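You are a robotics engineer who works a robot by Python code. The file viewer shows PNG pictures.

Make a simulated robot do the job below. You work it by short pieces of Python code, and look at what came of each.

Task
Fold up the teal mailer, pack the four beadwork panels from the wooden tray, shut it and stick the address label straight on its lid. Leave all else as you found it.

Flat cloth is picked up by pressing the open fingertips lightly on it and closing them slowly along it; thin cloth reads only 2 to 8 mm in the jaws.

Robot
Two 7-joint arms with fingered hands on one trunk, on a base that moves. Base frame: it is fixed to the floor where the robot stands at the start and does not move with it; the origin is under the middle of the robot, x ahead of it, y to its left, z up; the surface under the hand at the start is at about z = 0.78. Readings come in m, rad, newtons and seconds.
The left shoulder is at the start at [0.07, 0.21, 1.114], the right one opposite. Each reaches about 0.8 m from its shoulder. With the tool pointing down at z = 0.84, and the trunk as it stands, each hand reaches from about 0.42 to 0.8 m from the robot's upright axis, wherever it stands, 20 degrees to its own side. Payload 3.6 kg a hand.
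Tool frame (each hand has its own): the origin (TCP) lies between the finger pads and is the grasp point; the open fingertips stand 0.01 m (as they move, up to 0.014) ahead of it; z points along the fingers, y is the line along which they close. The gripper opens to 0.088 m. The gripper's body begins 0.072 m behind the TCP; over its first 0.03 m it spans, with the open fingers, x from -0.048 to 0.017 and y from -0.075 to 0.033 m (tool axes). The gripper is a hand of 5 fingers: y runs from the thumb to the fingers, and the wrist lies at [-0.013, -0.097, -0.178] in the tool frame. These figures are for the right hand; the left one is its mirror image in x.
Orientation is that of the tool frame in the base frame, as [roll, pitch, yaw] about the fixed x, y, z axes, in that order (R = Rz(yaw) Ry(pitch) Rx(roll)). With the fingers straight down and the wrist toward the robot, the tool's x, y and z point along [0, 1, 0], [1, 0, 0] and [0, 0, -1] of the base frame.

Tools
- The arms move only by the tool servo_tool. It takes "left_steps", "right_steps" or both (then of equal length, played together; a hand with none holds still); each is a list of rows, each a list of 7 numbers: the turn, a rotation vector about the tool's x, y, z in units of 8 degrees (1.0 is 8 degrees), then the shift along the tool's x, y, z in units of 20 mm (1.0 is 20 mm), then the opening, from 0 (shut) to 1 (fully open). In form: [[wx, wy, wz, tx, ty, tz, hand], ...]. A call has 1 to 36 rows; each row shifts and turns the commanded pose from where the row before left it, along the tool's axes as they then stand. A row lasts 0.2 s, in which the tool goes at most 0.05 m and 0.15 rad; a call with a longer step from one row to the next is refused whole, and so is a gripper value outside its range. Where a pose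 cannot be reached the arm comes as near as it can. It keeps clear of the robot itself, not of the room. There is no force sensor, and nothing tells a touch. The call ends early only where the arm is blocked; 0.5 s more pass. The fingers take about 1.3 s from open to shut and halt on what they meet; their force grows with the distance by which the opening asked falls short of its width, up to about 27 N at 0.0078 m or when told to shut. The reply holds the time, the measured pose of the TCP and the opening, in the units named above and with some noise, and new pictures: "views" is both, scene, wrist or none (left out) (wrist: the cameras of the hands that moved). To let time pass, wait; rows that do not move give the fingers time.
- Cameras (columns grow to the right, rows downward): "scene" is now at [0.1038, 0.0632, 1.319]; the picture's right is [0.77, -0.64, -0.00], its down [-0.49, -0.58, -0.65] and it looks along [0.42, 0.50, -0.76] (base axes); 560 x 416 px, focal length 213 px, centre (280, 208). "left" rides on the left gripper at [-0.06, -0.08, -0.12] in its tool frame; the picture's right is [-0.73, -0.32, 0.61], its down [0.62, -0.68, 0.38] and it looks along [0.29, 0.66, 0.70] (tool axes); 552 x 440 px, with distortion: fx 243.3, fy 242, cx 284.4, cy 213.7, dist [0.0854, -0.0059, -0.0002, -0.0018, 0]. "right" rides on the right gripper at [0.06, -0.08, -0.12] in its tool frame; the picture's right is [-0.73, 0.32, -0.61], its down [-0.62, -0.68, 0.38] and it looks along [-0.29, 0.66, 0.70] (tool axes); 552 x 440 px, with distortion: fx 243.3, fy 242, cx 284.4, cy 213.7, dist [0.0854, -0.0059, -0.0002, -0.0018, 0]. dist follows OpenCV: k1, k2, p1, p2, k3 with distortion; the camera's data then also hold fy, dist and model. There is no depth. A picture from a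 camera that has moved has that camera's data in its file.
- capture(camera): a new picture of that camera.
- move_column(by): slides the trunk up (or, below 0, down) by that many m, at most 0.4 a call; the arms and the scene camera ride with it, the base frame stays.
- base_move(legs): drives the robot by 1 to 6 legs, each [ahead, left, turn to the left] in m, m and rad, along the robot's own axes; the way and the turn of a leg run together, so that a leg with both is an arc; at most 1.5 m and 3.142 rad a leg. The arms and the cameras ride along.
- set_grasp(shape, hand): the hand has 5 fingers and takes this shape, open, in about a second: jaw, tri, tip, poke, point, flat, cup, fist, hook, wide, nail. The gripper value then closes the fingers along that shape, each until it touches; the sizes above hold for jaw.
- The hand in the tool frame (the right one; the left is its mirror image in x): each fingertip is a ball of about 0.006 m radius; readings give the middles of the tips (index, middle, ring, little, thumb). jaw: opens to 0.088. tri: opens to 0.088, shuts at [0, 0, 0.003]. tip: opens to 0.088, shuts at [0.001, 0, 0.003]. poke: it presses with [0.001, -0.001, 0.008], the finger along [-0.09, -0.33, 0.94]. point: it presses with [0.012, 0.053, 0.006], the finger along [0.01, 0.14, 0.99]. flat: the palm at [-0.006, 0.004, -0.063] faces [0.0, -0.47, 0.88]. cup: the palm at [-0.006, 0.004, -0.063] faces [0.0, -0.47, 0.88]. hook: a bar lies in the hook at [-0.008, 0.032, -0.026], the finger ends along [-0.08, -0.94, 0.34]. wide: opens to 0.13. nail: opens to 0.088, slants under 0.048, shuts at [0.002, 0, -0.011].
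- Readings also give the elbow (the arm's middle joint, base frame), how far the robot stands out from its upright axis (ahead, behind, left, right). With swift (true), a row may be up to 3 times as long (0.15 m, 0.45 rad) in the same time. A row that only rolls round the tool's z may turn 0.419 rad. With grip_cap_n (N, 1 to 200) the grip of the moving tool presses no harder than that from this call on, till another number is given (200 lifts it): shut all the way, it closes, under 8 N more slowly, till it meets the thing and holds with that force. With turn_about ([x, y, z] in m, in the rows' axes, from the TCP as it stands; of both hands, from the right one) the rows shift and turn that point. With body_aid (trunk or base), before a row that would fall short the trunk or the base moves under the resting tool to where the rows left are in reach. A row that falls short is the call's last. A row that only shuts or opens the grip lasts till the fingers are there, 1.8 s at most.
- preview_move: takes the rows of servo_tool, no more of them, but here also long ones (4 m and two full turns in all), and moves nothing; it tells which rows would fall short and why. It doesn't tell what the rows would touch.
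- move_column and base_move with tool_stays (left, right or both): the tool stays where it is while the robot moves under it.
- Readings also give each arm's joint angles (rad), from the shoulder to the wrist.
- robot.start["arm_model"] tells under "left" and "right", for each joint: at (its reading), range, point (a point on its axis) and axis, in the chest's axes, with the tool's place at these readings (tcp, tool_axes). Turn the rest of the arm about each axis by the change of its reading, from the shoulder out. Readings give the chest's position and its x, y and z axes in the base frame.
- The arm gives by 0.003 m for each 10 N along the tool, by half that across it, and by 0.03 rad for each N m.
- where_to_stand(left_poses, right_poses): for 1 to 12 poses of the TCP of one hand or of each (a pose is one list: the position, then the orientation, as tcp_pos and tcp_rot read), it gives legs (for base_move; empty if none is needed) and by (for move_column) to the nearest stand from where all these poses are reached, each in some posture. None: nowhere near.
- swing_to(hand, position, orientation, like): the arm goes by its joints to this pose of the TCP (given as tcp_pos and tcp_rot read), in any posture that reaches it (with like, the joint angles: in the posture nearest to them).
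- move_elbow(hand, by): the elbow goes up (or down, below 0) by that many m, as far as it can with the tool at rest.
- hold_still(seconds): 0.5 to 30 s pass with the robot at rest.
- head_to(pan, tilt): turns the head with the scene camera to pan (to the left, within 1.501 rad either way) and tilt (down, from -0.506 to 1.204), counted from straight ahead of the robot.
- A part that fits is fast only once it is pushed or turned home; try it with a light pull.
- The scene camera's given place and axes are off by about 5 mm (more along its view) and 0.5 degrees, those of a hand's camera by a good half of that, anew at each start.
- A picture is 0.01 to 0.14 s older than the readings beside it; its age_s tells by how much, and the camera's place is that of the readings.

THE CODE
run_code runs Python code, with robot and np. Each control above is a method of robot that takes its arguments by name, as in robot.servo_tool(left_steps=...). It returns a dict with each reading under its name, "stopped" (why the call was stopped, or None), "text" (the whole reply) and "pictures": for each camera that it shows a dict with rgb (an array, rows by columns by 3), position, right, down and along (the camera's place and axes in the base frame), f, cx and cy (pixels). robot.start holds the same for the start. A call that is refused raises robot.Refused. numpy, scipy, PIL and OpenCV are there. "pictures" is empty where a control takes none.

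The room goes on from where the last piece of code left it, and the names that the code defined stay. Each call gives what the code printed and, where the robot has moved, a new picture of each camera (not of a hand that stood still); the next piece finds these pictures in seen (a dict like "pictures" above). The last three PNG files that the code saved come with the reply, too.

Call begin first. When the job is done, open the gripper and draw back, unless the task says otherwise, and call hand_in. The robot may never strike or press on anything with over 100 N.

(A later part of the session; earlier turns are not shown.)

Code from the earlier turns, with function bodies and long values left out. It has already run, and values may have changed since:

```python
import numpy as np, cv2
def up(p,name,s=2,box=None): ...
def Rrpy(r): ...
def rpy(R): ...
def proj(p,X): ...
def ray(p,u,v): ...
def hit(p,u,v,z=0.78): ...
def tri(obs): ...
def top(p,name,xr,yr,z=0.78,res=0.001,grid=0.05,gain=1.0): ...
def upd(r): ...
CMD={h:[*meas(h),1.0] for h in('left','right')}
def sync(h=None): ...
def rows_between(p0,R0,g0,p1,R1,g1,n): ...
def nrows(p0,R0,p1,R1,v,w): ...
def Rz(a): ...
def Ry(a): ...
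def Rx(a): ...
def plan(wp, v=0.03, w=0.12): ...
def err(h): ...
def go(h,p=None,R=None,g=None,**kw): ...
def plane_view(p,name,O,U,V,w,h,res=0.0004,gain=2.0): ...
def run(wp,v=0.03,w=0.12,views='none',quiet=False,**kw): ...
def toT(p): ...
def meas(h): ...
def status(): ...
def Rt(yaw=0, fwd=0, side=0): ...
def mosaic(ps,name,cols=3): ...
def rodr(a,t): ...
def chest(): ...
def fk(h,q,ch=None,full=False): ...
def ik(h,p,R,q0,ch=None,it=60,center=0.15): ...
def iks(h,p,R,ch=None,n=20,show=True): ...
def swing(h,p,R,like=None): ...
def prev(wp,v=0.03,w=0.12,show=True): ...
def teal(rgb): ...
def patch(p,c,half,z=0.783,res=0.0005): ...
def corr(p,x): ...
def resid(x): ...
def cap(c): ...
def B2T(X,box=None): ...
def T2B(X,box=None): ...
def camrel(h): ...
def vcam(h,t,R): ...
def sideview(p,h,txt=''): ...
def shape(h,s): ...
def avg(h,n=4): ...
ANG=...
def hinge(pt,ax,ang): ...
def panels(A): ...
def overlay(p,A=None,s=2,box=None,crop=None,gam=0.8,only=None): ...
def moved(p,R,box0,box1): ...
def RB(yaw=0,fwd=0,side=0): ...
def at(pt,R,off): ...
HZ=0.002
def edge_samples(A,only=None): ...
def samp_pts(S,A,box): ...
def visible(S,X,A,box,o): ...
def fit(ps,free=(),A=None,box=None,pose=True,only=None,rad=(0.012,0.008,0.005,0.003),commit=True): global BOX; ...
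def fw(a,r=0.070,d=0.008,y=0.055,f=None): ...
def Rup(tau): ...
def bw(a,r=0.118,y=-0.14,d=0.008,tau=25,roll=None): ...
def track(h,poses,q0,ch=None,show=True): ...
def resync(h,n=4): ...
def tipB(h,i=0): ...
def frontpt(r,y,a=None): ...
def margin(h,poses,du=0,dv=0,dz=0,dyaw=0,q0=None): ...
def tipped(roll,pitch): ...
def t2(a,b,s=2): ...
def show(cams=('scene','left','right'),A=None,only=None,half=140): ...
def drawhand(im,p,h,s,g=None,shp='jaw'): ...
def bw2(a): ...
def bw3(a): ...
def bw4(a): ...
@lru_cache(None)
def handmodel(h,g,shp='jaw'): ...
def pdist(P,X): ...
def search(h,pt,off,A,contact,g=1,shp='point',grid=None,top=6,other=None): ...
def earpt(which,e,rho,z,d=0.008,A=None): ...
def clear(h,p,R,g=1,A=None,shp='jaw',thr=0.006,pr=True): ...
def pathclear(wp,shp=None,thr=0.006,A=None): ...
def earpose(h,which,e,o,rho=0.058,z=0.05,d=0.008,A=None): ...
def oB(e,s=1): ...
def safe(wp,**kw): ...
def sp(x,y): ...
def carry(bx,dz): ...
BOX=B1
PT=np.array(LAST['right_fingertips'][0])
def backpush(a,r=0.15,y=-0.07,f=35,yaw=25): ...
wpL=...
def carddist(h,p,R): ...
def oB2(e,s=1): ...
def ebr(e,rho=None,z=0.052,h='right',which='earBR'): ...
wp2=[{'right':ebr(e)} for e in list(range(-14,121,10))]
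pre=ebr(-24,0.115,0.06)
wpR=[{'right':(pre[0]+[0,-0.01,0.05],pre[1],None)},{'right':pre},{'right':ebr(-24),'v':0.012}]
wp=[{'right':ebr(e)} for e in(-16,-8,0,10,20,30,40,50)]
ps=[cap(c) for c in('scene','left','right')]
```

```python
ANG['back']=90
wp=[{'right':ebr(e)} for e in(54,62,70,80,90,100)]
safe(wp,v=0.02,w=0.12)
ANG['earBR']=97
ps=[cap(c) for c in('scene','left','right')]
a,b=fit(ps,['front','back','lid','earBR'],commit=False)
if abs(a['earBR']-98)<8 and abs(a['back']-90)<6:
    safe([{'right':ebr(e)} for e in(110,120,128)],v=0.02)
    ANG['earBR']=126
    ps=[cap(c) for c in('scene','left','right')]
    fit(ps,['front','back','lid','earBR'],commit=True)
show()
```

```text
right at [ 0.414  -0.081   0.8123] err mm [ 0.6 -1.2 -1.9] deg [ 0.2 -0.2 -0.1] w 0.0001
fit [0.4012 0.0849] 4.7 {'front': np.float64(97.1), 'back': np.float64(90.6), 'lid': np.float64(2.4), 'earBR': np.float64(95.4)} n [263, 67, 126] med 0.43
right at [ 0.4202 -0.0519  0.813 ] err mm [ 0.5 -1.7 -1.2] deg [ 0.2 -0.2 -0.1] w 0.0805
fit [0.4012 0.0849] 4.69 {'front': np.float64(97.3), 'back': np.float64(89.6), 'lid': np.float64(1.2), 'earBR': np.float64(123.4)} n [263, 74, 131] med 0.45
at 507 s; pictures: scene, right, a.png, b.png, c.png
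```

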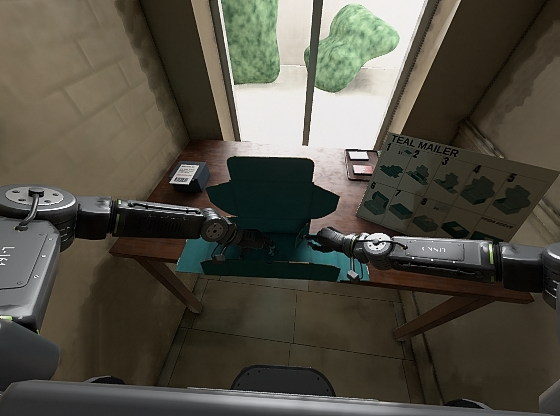

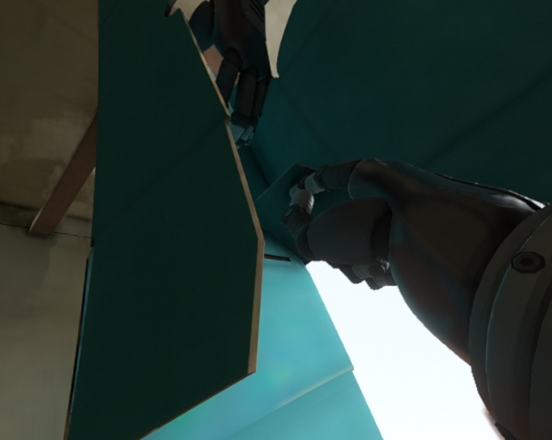

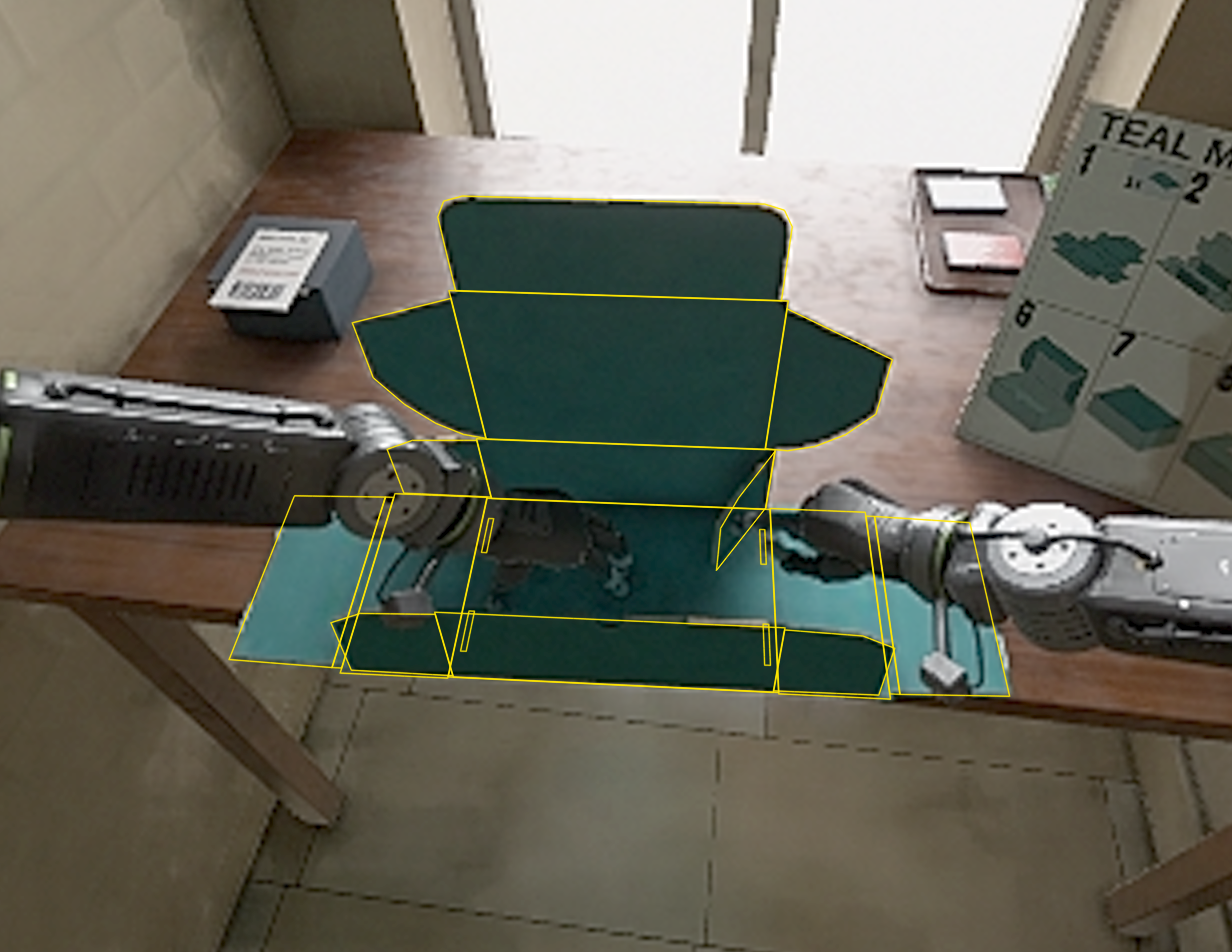

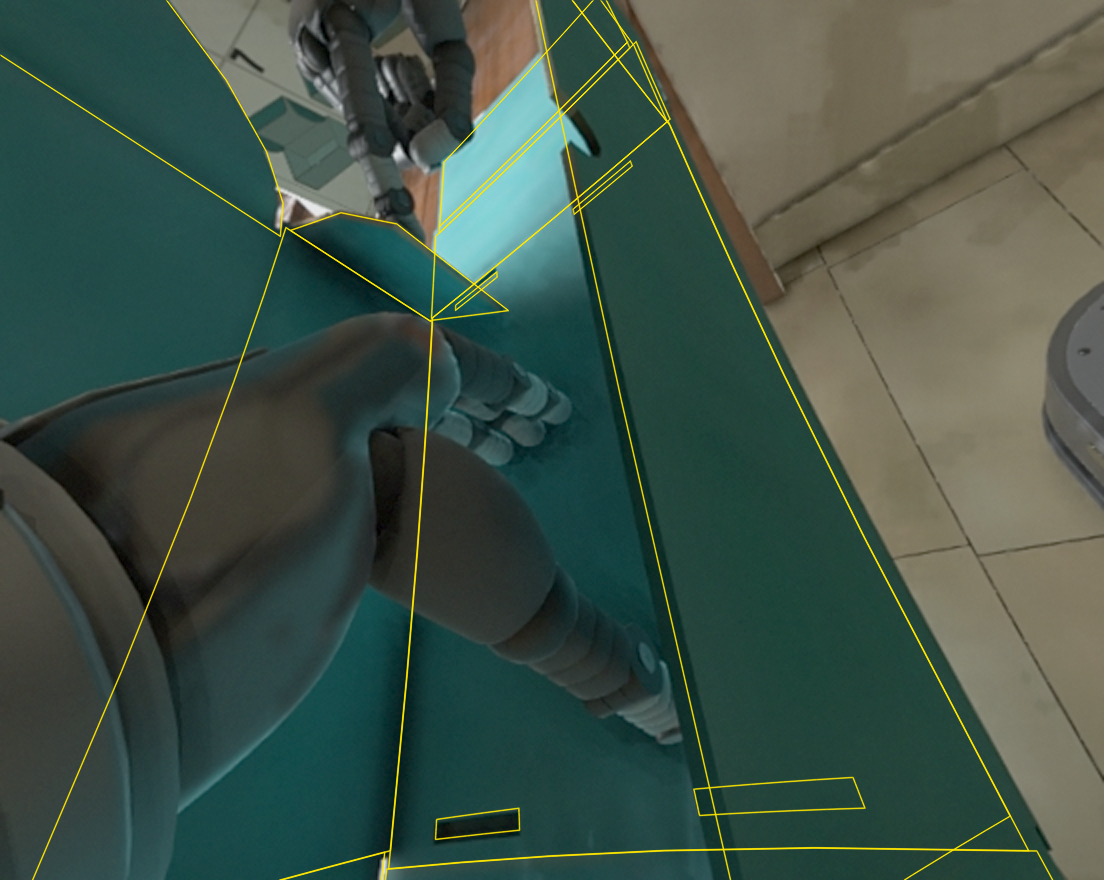

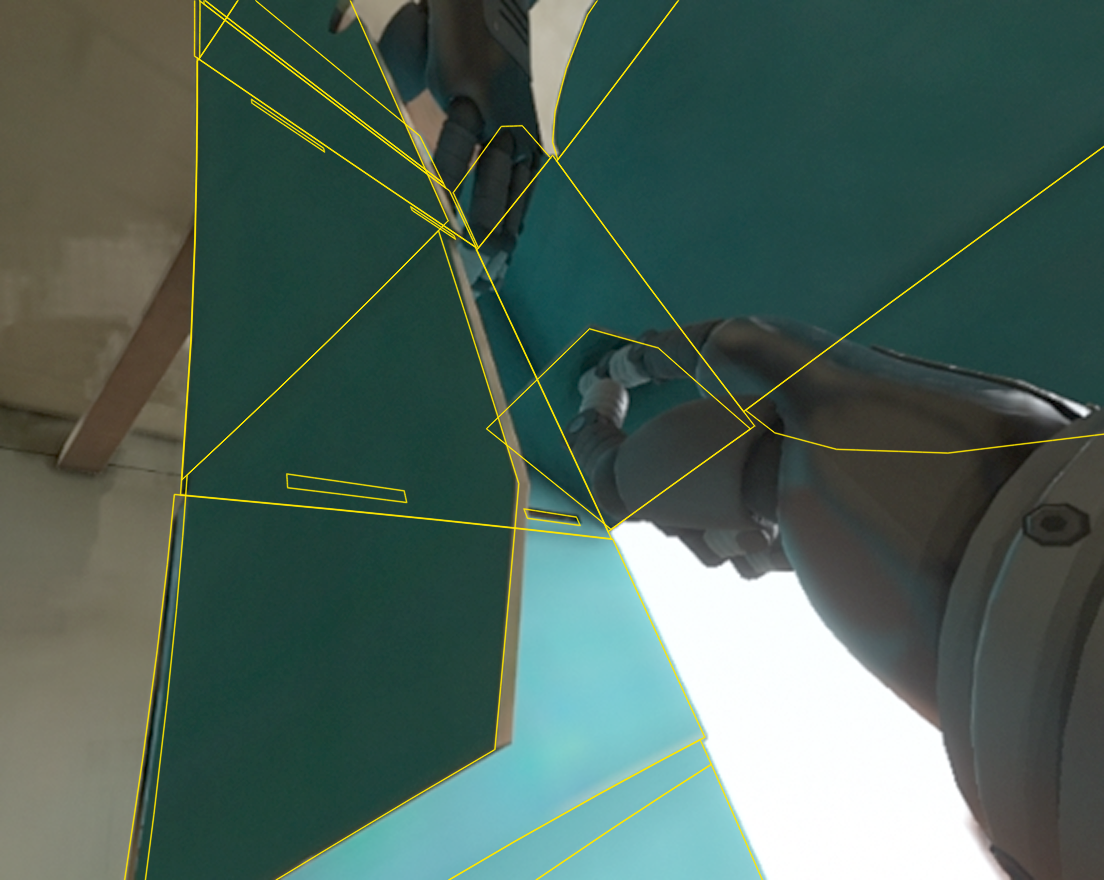

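```python
safe([{'right':ebr(e)} for e in(118,105,92,80,70,60)],v=0.03)
ps=[cap(c) for c in('scene','left','right')]
for e0 in(70,80,90): fit(ps,['back','lid','earBR'],A={**ANG,'earBR':e0},commit=False)
ANG['earBR']=80;show()
```

```text
right at [ 0.4304 -0.1202  0.8135] err mm [ 0.8 -1.2 -0.4] deg [-0.1 -0.5 -0.1] w 0.0805
fit [0.4014 0.0851] 4.59 {'back': np.float64(88.0), 'lid': np.float64(1.9), 'earBR': np.float64(82.4)} n [279, 89, 163] med 0.49
fit [0.4014 0.0852] 4.59 {'back': np.float64(88.0), 'lid': np.float64(1.9), 'earBR': np.float64(82.4)} n [281, 89, 163] med 0.49
fit [0.4014 0.0852] 4.58 {'back': np.float64(88.0), 'lid': np.float64(1.9), 'earBR': np.float64(82.4)} n [279, 89, 163] med 0.49
at 509 s; pictures: scene, right, a.png, b.png, c.png
```

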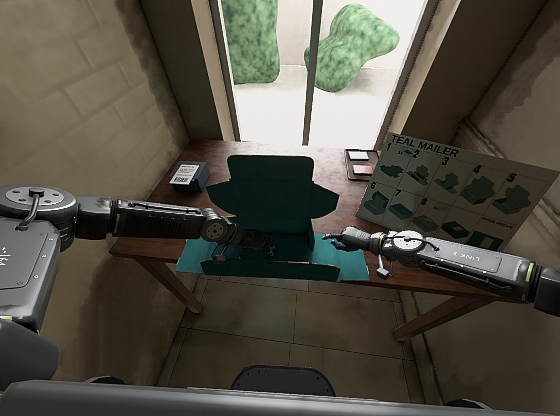

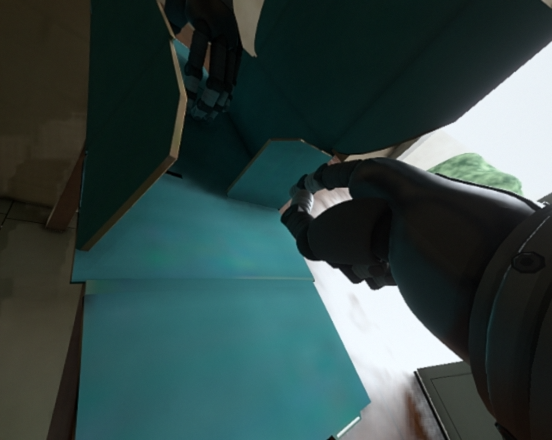

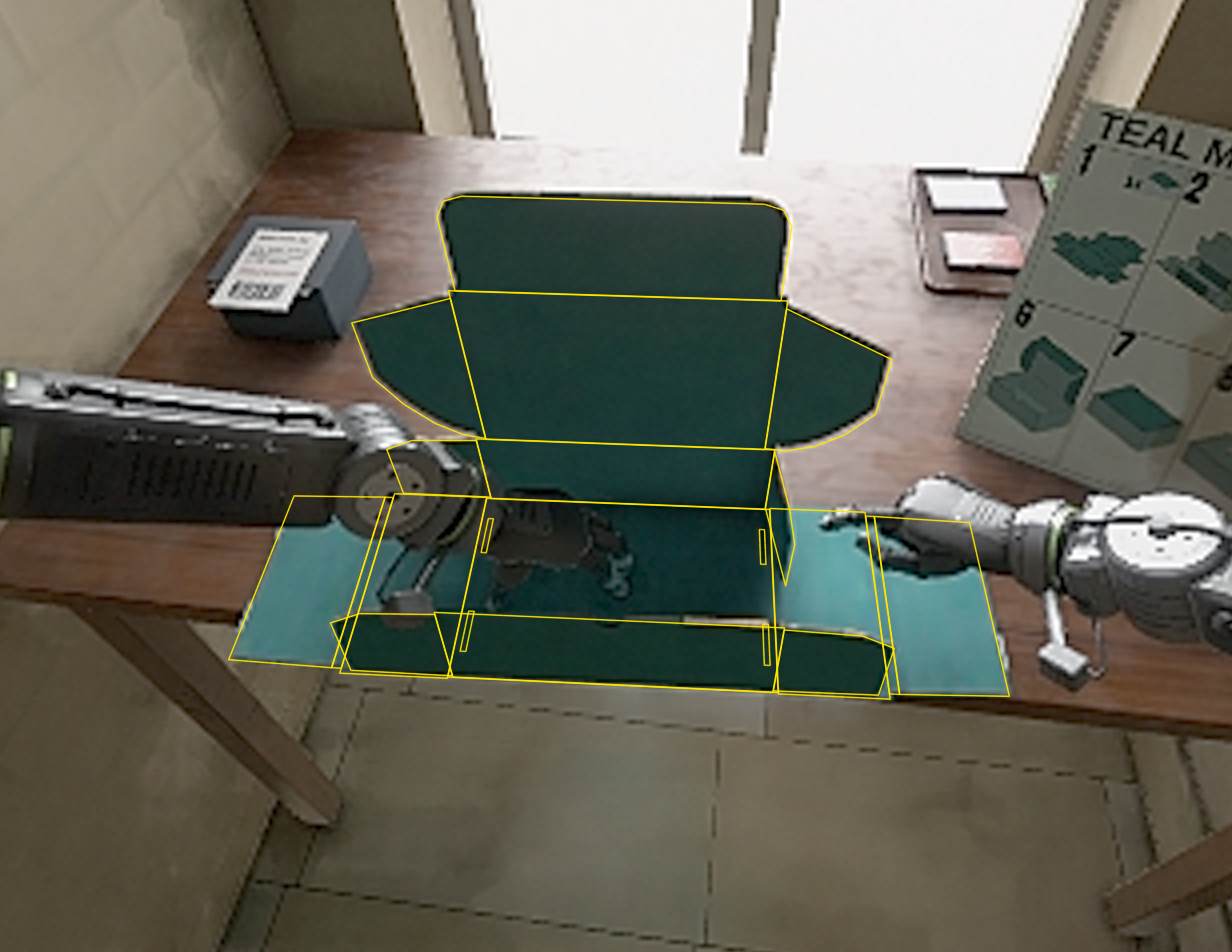

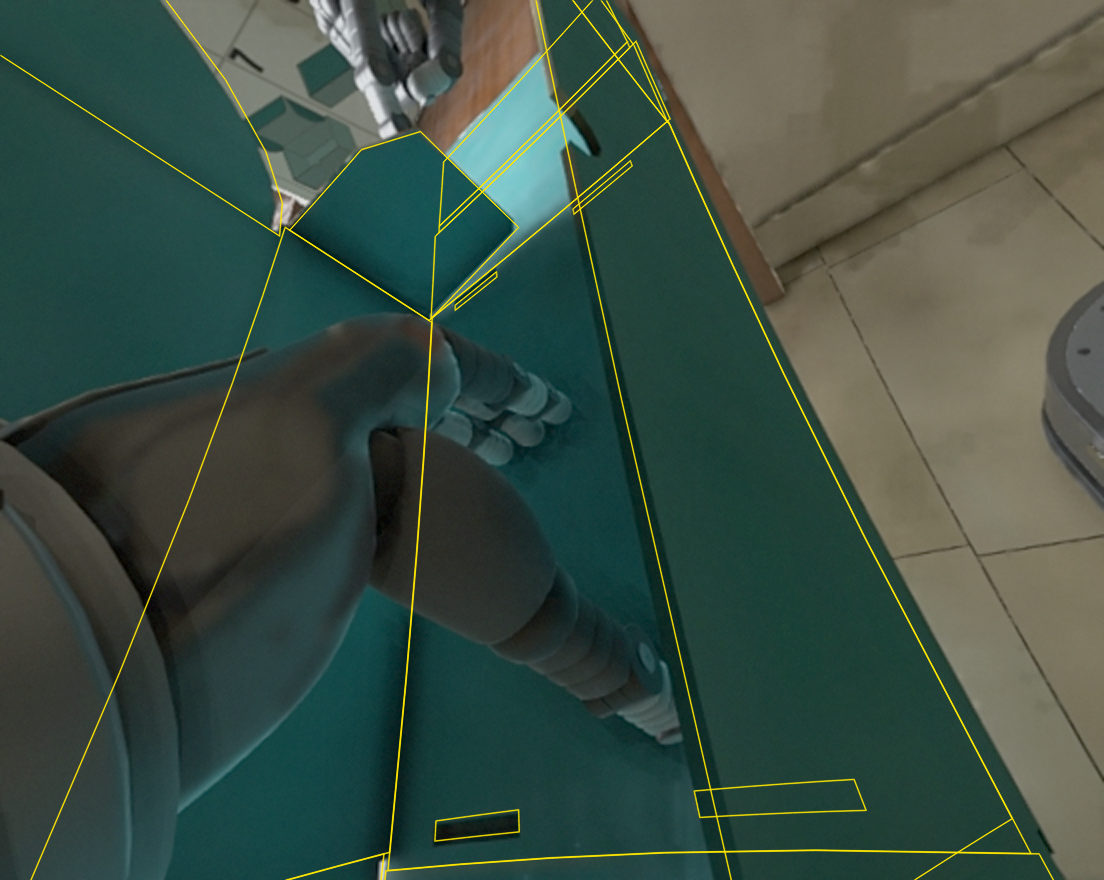

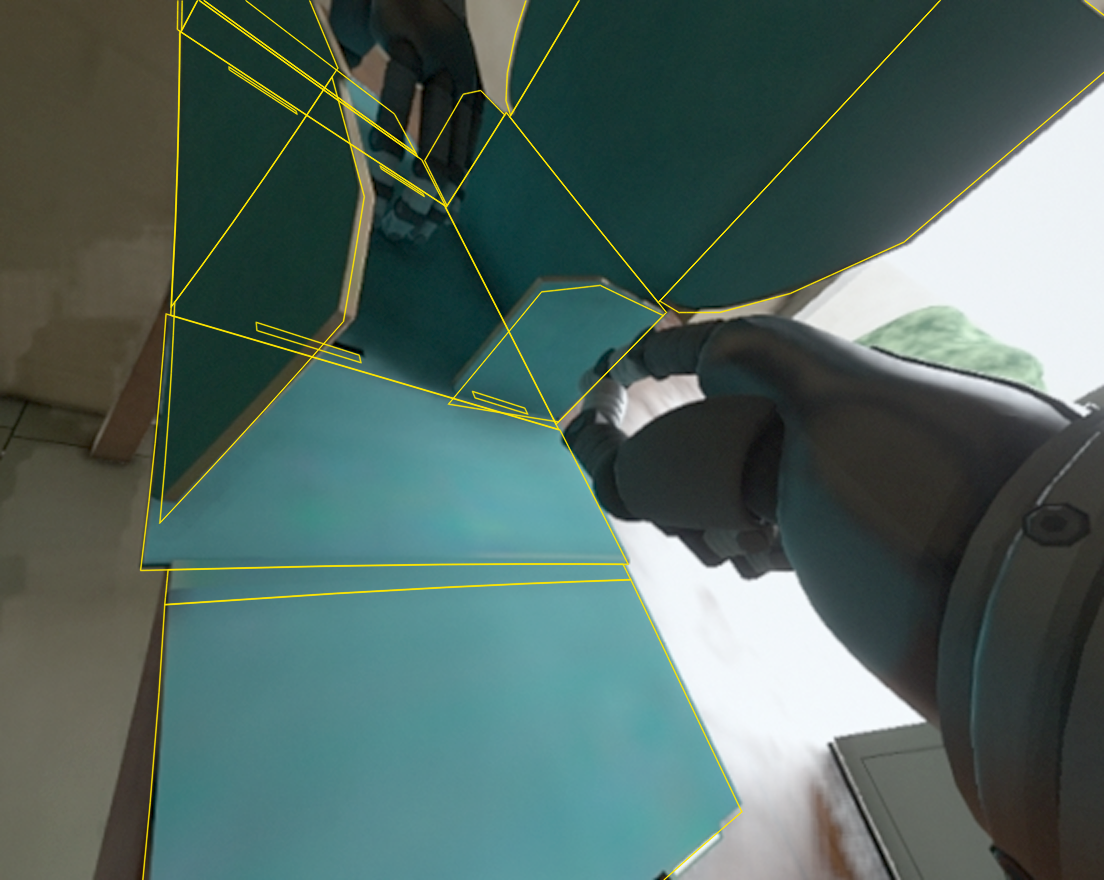

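```python
ANG.update(earBR=82.4,back=88,lid=1.5)
def efr(e,rho=0.062,z=None,h='right',which='earFR',o=(65,22,0),a0=None):
    a0=ANG['front'] if a0 is None else a0
    z=np.interp(e,[0,30],[0.034,0.039]) if z is None else z
    o=(o[0]*(1 if h=='right' else -1),o[1],o[2])
    return earpose(h,which,e,o,rho=rho,z=z,A={'front':np.interp(e,[0,10,30],[a0,min(a0,95),90.5])})
p,R,_=CMD['right']
pre=efr(-12,0.115)
wpR=[{'right':(B2T([0.0,-0.27,0.06]),None,None)},{'right':(pre[0]+[0,0,0.02],pre[1],None)},{'right':pre},{'right':efr(-10),'v':0.015}]
pathclear(wpR,thr=0.012)
wp2=[{'right':efr(e)} for e in(-2,6,14,22,30,40,50)]
for e in (0,20,40,60,80,100,128):
    p,R,_=efr(e);print(e,np.round(T2B(p),3),end='');clear('right',p,R,1,{'earFR':e,'front':92},'point',0.01)
print(prev(wpR+wp2+[{'right':efr(e)} for e in(70,90,110,128)]))
print(margin('right',[w['right'] for w in wpR[1:]+wp2]))
```

```text
right 20 {'index-earFR': (12, 19)}
0 [-0.097 -0.233  0.017]    {'index-earFR': -2}
20 [-0.078 -0.232  0.019]    {'index-earFR': 1}
40 [-0.059 -0.224  0.021]    {'index-earFR': 2}
60 [-0.043 -0.209  0.021]    {'index-earFR': 1}
80 [-0.033 -0.19   0.021]    {'index-earFR': 1}
100 [-0.03  -0.168  0.021]    {'index-earFR': 0}
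128 [-0.039 -0.139  0.021]    {'index-earFR': -1, 'little-earBR': 9, 'thumb-earFR': 10}
True
([0.52, 0.58, 0.54, 0.57, 0.59, 0.61, 0.63, 0.64, 0.66, 0.68], array([ 0.75,  1.14, -1.45,  1.83, -0.75,  0.28,  1.62]))
at 509 s; pictures: scene
```

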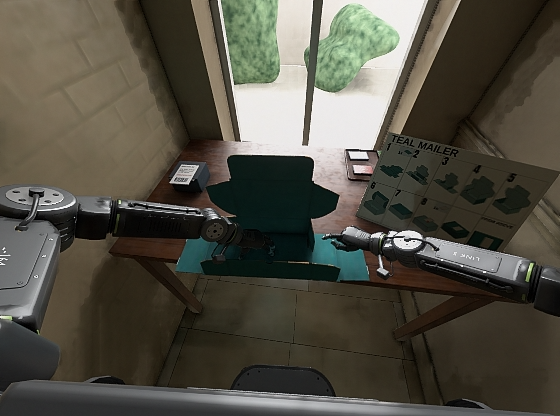

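```python
safe(wpR,w=0.14)
safe(wp2[:-1],v=0.02)
ANG.update(earFR=36,front=93)
ps=[cap(c) for c in('scene','left','right')]
fit(ps,['front','back','earFR','earBR'],commit=True);show()
```

```text
right at [ 0.3147 -0.1543  0.7973] err mm [ 1.4 -0.4 -1. ] deg [-0.  -0.  -0.1] w 0.0805
right at [ 0.3601 -0.1453  0.8015] err mm [-0.4 -2.3  0.5] deg [0.3 0.1 0.4] w 0.0805
fit [0.4097 0.0833] 7.95 {'front': np.float64(83.4), 'back': np.float64(89.9), 'earFR': np.float64(27.9), 'earBR': np.float64(81.9)} n [204, 63, 110] med 0.57
at 514 s; pictures: scene, right, a.png, b.png, c.png
```

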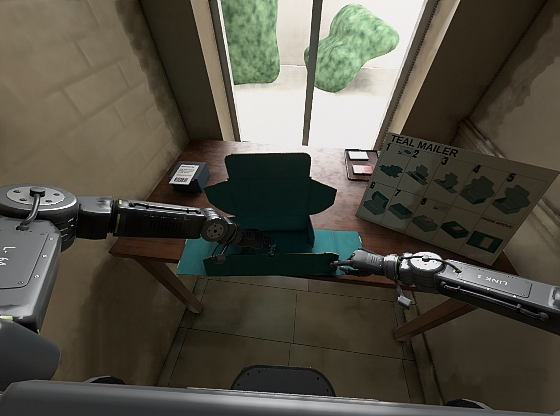

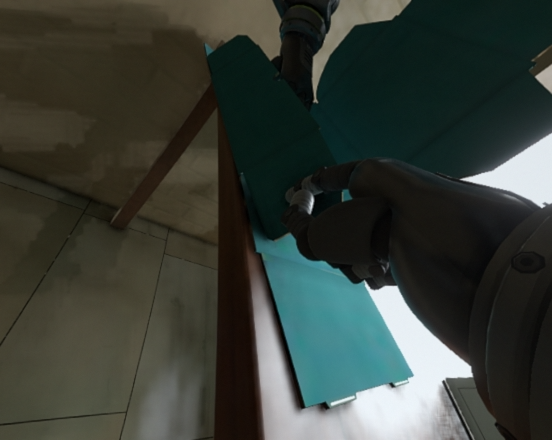

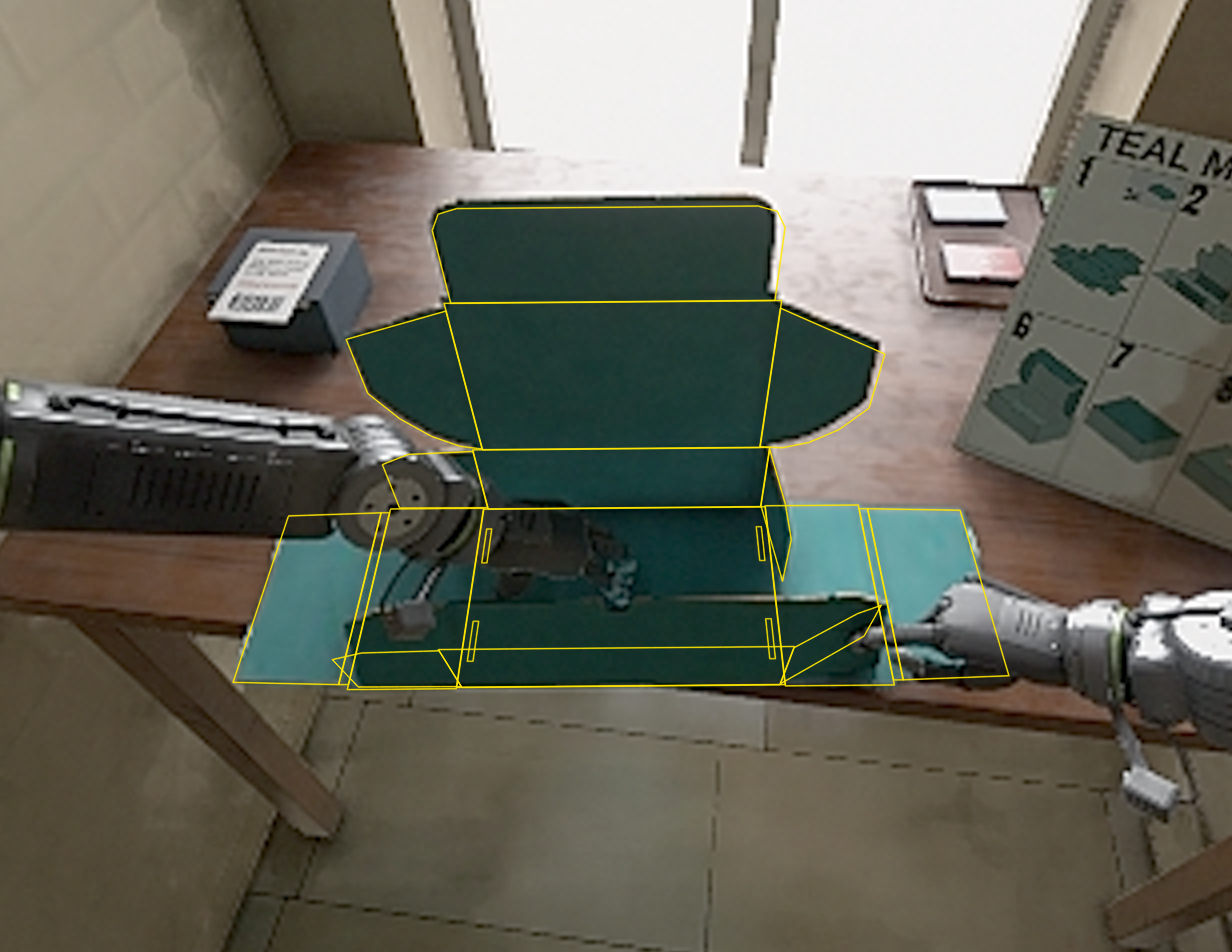

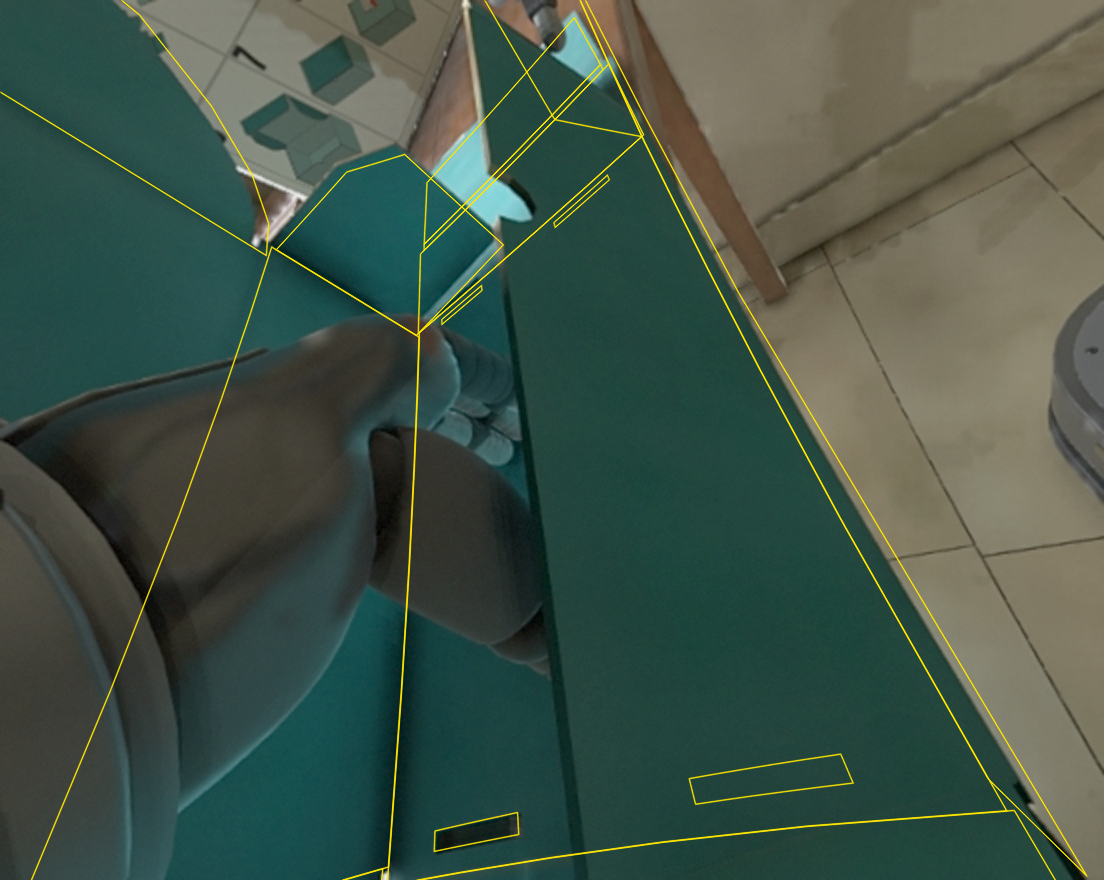

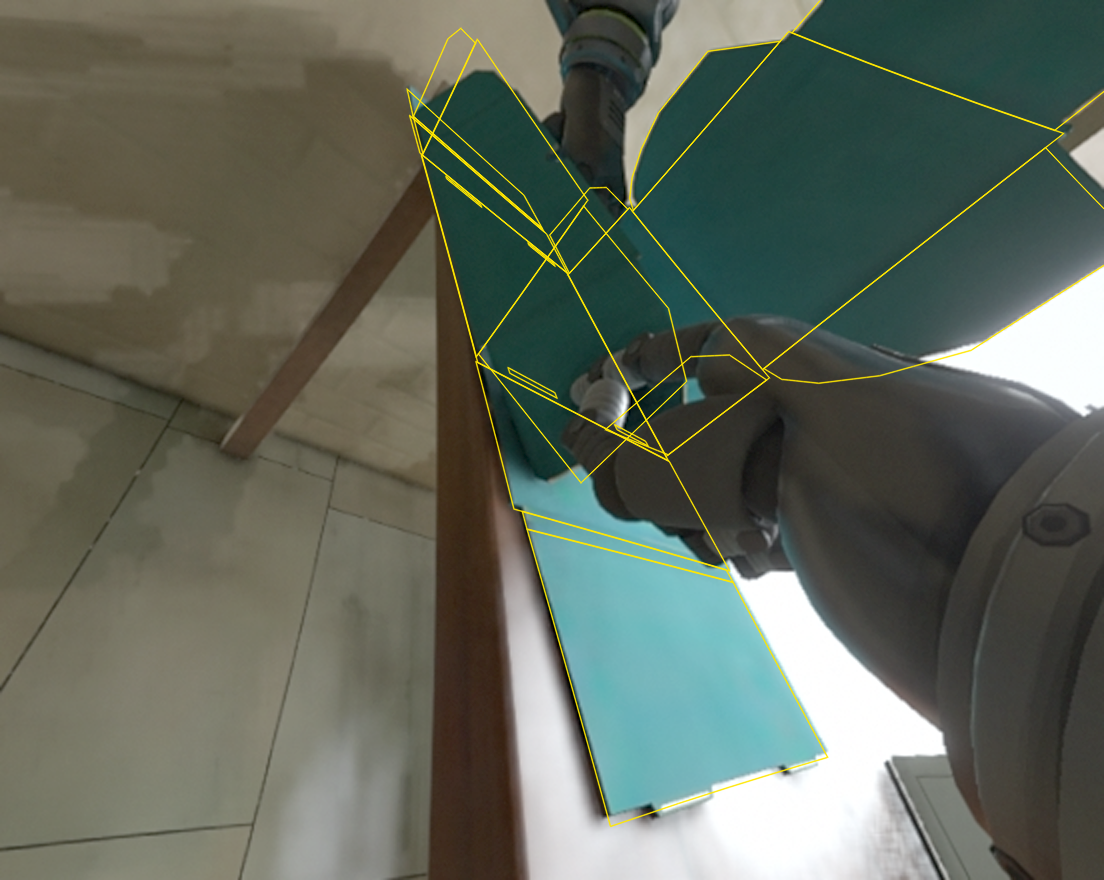

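```python
BOXo={'c':np.array([0.4014,0.0851]),'yaw':4.6};BOXn=dict(BOX);BOX=BOXo;ANG.update(front=97.3,earFR=0,back=88)
wp=[{'right':efr(e)} for e in(30,22,14,6,-2,-10)]+[{'right':efr(-12,0.115)}]
BOX=BOXn
safe(wp,v=0.03)
ps=[cap(c) for c in('scene','left','right')]
for f0 in(97,104): fit(ps,['front','back','lid','earFR','earBR'],A={**ANG,'front':f0},commit=False)
fit(ps,['front','back','lid','earFR','earBR'],commit=True);show();print(err('left'))
```

```text
right at [ 0.3046 -0.2058  0.7987] err mm [ 0.3 -0.2 -1.3] deg [-0.1  0.1  0.1] w 0.0805
fit [0.4058 0.083 ] 7.88 {'front': np.float64(98.0), 'back': np.float64(87.0), 'lid': np.float64(4.1), 'earFR': np.float64(1.3), 'earBR': np.float64(82.2)} n [255, 128, 139] med 0.6
fit [0.4058 0.0831] 7.87 {'front': np.float64(98.0), 'back': np.float64(87.1), 'lid': np.float64(4.1), 'earFR': np.float64(1.4), 'earBR': np.float64(82.1)} n [253, 128, 140] med 0.59
fit [0.4058 0.0831] 7.87 {'front': np.float64(98.0), 'back': np.float64(87.0), 'lid': np.float64(4.1), 'earFR': np.float64(1.5), 'earBR': np.float64(82.2)} n [255, 128, 140] med 0.6
(array([ 0.00192158, -0.00336907,  0.0075    ]), array([-0.02119233, -0.01814536,  0.00177309]))
at 517 s; pictures: scene, right, a.png, b.png, c.png
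```

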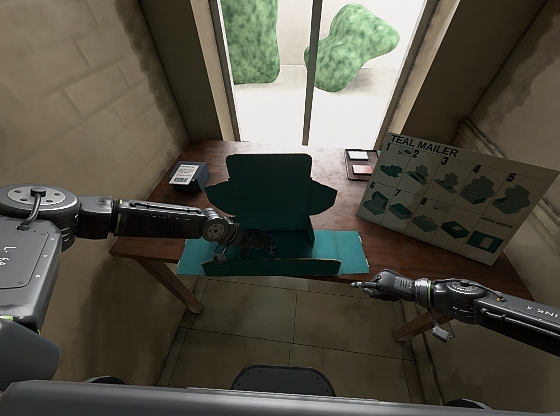

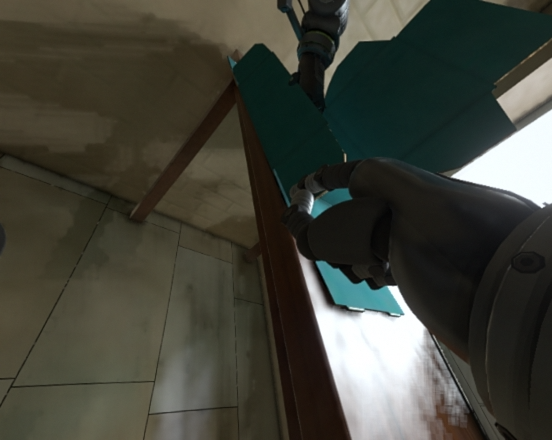

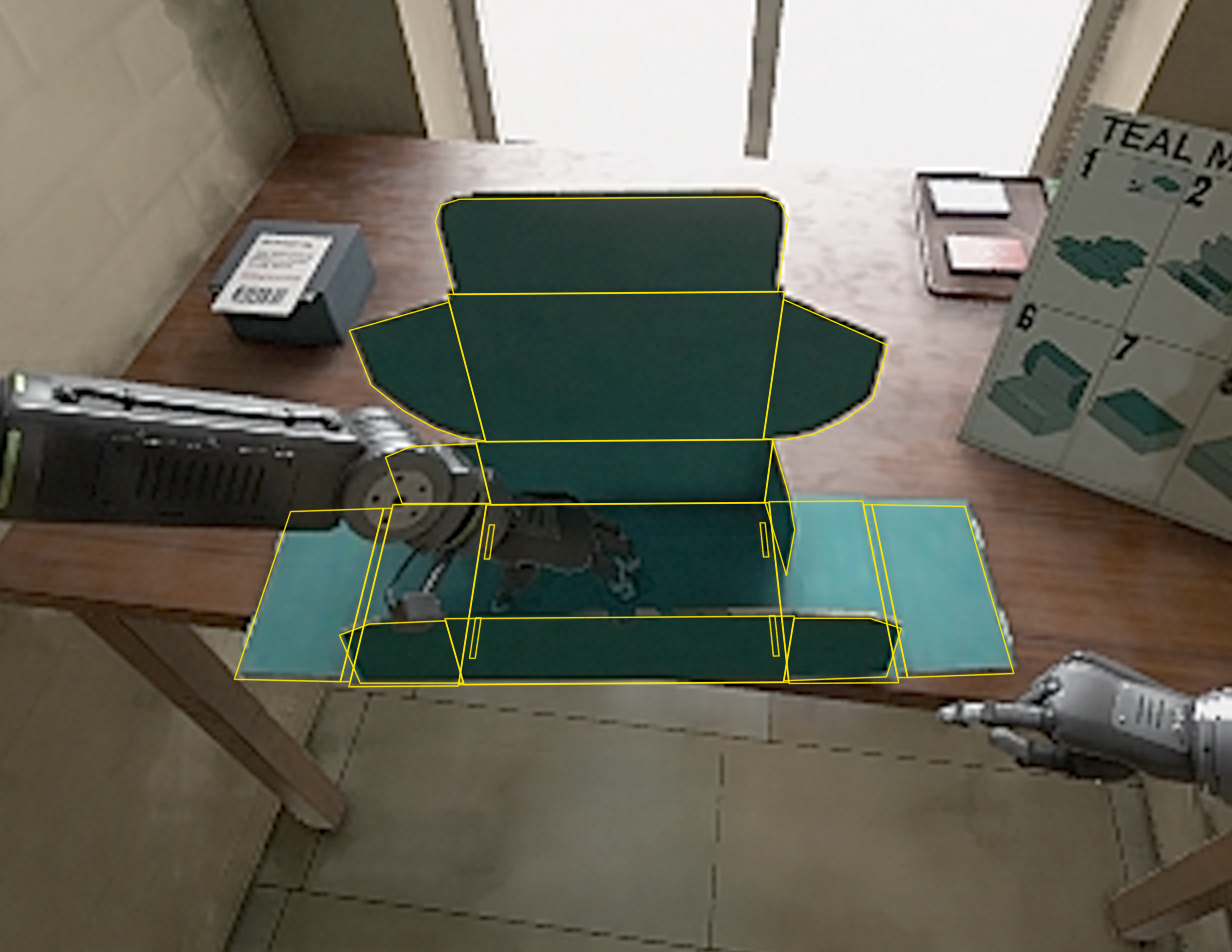

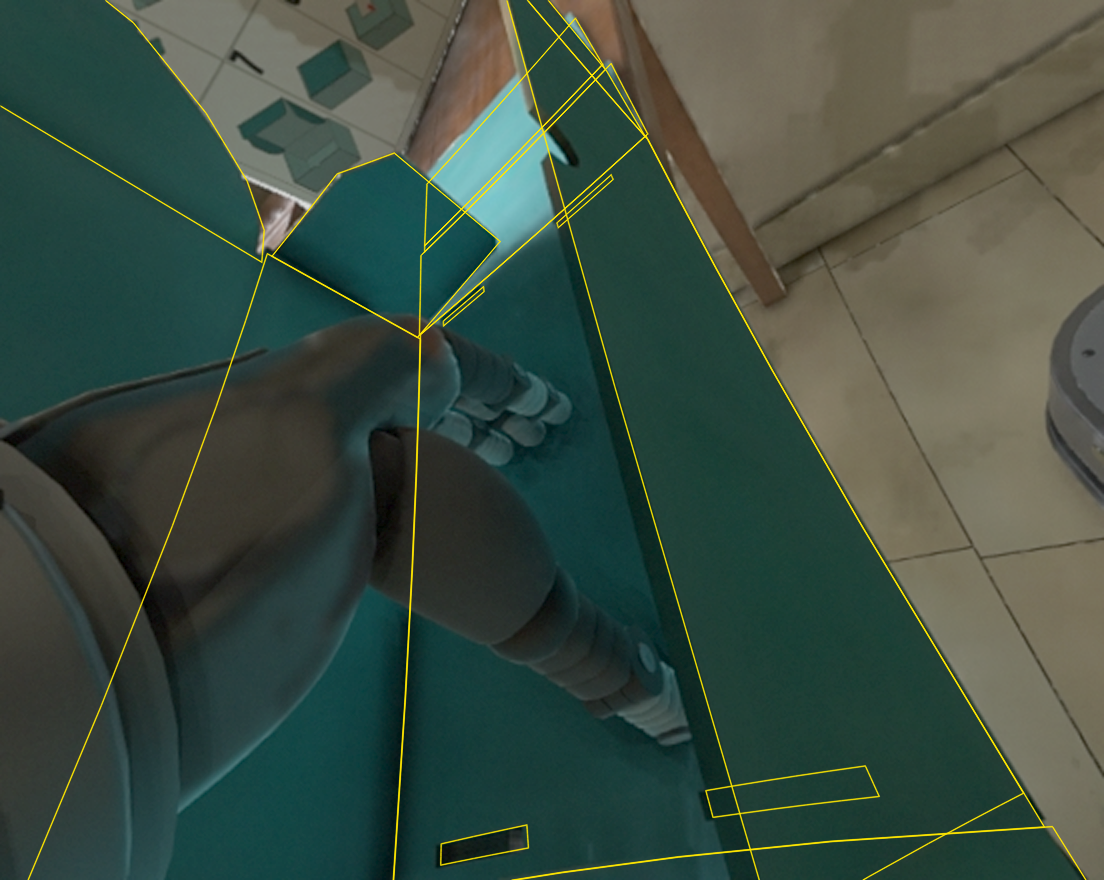

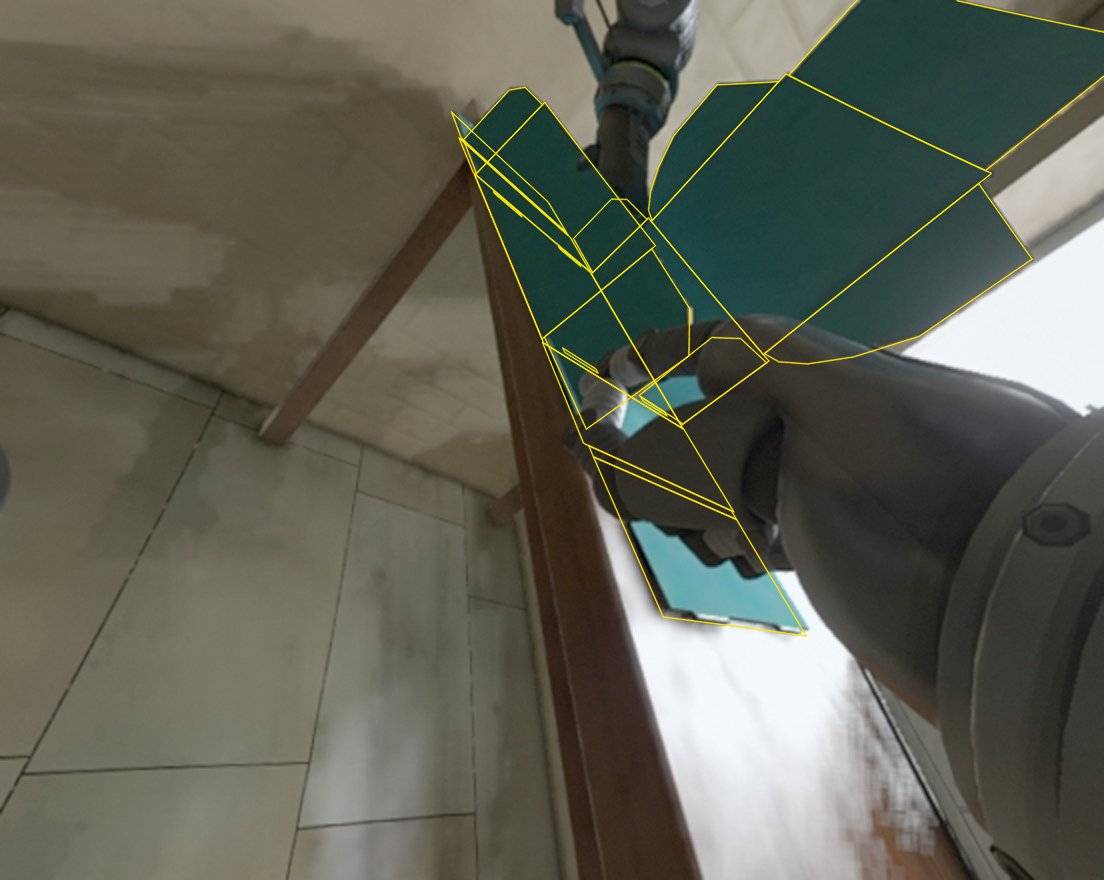

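```python
def fpull(a,o,r=0.070,y=-0.06,d=0.008,h='right'):
    t=np.radians(a);pt=B2T([-0.082-r*np.cos(t)+d*np.sin(t),y,HZ+r*np.sin(t)+d*np.cos(t)]);R=RB(*o)
    return at(pt,R,PT*[1 if h=='right' else -1,1,1]),R,None
for o in[(70,0,0),(85,0,0),(70,0,10),(85,5,5),(60,0,10),(60,-10,10)]:
    print(o,margin('right',[fpull(98,o),fpull(72,o)]))
    for a in(98,72):
        p,R,_=fpull(a,o);clear('right',p,R,1,{'front':a},'point',0.012)
```

```text
(70, 0, 0) ([-0.05, -0.03], array([ 1.9 ,  0.52, -2.57,  2.14,  0.1 , -0.2 ,  1.46]))
    {'index-front': -2, 'thumb-front': 3, 'middle-front': 10}
    {'index-front': 0, 'thumb-front': 4}
(85, 0, 0) ([0.48, 0.34], array([ 1.34,  0.83, -1.85,  1.99, -1.61,  0.64,  2.66]))
    {'index-front': -2, 'thumb-front': -1}
    {'index-front': 0, 'thumb-front': 4}
(70, 0, 10) ([0.17, 0.0], array([ 1.38,  0.85, -1.93,  2.02, -1.65,  0.55,  3.  ]))
    {'index-front': 0, 'thumb-front': 1, 'middle-front': 11}
    {'index-front': 0, 'thumb-front': 4}
(85, 5, 5) ([0.7, 0.58], array([ 1.31,  0.84, -1.84,  1.91, -1.35,  0.6 ,  2.42]))
    {'thumb-front': -3, 'index-front': 0}
    {'index-front': 0, 'thumb-front': 3}
(60, 0, 10) ([-0.04, -0.03], array([ 1.88,  0.54, -2.57,  2.13, -0.02, -0.15,  1.79]))
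    {'index-front': 0, 'thumb-front': 3, 'middle-front': 5, 'middle-earFR': 11}
    {'index-front': 0, 'thumb-front': 4}
(60, -10, 10) ([-0.04, -0.03], array([ 0.47,  0.62, -0.78,  2.09, -2.12,  1.41,  3.  ]))
    {'index-front': 0, 'thumb-front': 5, 'middle-front': 10}
    {'index-front': 0, 'thumb-front': 8}
at 517 s; pictures: none, as the robot has not moved
```

```python
for o in[(100,25,0),(100,15,0),(95,25,-10),(90,20,-15),(80,20,-20),(105,20,10)]:
    print(o,margin('right',[fpull(98,o),fpull(72,o)]),round(carddist('right',*fpull(98,o)[:2]),3))
    for a in(98,72):
        p,R,_=fpull(a,o,r=0.073);clear('right',p,R,1,{'front':a},'point',0.012)
```

```text
(100, 25, 0) ([0.51, 0.59], array([ 1.  ,  0.8 , -1.56,  1.61, -0.77,  0.83,  1.5 ])) 0.165
    {'thumb-front': 0, 'index-front': 0, 'thumb-earFR': 6, 'thenar-front': 9, 'thenar-earFR': 10}
    {'index-front': 0, 'thumb-front': 4, 'thumb-earFR': 11}
(100, 15, 0) ([0.58, 0.64], array([ 1.13,  0.8 , -1.65,  1.71, -0.99,  0.77,  1.77])) 0.191
    {'thumb-front': 0, 'index-front': 0}
    {'index-front': 0, 'thumb-front': 5}
(95, 25, -10) ([0.73, 0.76], array([ 0.93,  0.89, -1.53,  1.75, -0.84,  0.62,  1.43])) 0.191
    {'thumb-front': -6, 'index-front': -2, 'thumb-earFR': 1, 'thenar-front': 3, 'thenar-earFR': 4}
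    {'thumb-front': -1, 'index-front': 0, 'thumb-earFR': 5, 'thenar-front': 8, 'thenar-earFR': 9}
(90, 20, -15) ([0.71, 0.59], array([ 1.04,  0.95, -1.68,  1.92, -1.07,  0.38,  1.66])) 0.227
    {'thumb-front': -7, 'index-front': -4, 'thumb-earFR': 4, 'thenar-front': 6, 'thenar-earFR': 8}
    {'thumb-front': -4, 'index-front': 0, 'thumb-earFR': 7, 'thenar-front': 9, 'thenar-earFR': 11}
(80, 20, -20) ([0.52, 0.39], array([ 1.38,  0.93, -2.17,  2.07, -0.85, -0.1 ,  1.54])) 0.254
    {'index-front': -6, 'thumb-front': -1, 'middle-front': 6, 'middle-earFR': 7, 'thenar-front': 10, 'thumb-earFR': 10}
    {'thumb-front': -5, 'index-front': -1, 'thumb-earFR': 10, 'thenar-front': 11, 'middle-front': 12}
(105, 20, 10) ([0.34, 0.43], array([ 1.14,  0.69, -1.68,  1.49, -0.76,  0.99,  1.64])) 0.151
    {'index-front': 0, 'thumb-front': 4}
    {'index-front': 0, 'thumb-front': 9}
at 517 s; pictures: none, as the robot has not moved
```

```python
o=(105,20,5)
P=lambda a,r=0.072: fpull(a,o,r=r,y=-0.07)
p0=P(108)
wp=[{'right':(CMD['right'][0]+[0,-0.01,0.11],None,None)},{'right':(p0[0]+[0,0,0.06],p0[1],None)},{'right':p0,'v':0.015}]
pathclear(wp,thr=0.01)
wp2=[{'right':P(a),'v':0.012} for a in(100,92,84,77,72)]
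if prev(wp+wp2):
    safe(wp,w=0.14);safe(wp2)
    ps=[cap(c) for c in('scene','left','right')]
    fit(ps,['front','back','lid','earFR'],A={**ANG,'front':75},commit=False)
    safe([{'right':P(a),'v':0.015} for a in(80,90,100,108)])
    ps=[cap(c) for c in('scene','left','right')]
    for f0 in(84,94): fit(ps,['front','back','lid','earFR'],A={**ANG,'front':f0},commit=False)
    show()
```

```text
right 26 {'ring-earBR': (7, 25), 'little-earBR': (7, 25)}
right at [ 0.3934 -0.0381  0.8252] err mm [ 1.  -1.  -1.9] deg [-0.  -0.  -0.2] w 0.0805
right at [ 0.3496 -0.0461  0.8311] err mm [ 1.3 -3.  -1. ] deg [ 0.  -0.1 -0.4] w 0.0
fit [0.4075 0.0833] 7.95 {'front': np.float64(72.5), 'back': np.float64(87.8), 'lid': np.float64(2.1), 'earFR': np.float64(3.1)} n [281, 128, 93] med 0.58
right at [ 0.3923 -0.0387  0.8274] err mm [-0.1 -1.7  0.3] deg [ 0.1  0.1 -0.1] w 0.0
fit [0.4058 0.0831] 8.0 {'front': np.float64(89.7), 'back': np.float64(87.7), 'lid': np.float64(1.8), 'earFR': np.float64(3.0)} n [256, 132, 130] med 0.59
fit [0.4058 0.0831] 8.01 {'front': np.float64(90.0), 'back': np.float64(87.7), 'lid': np.float64(2.2), 'earFR': np.float64(2.2)} n [254, 134, 135] med 0.6
at 524 s; pictures: scene, right, a.png, b.png, c.png
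```

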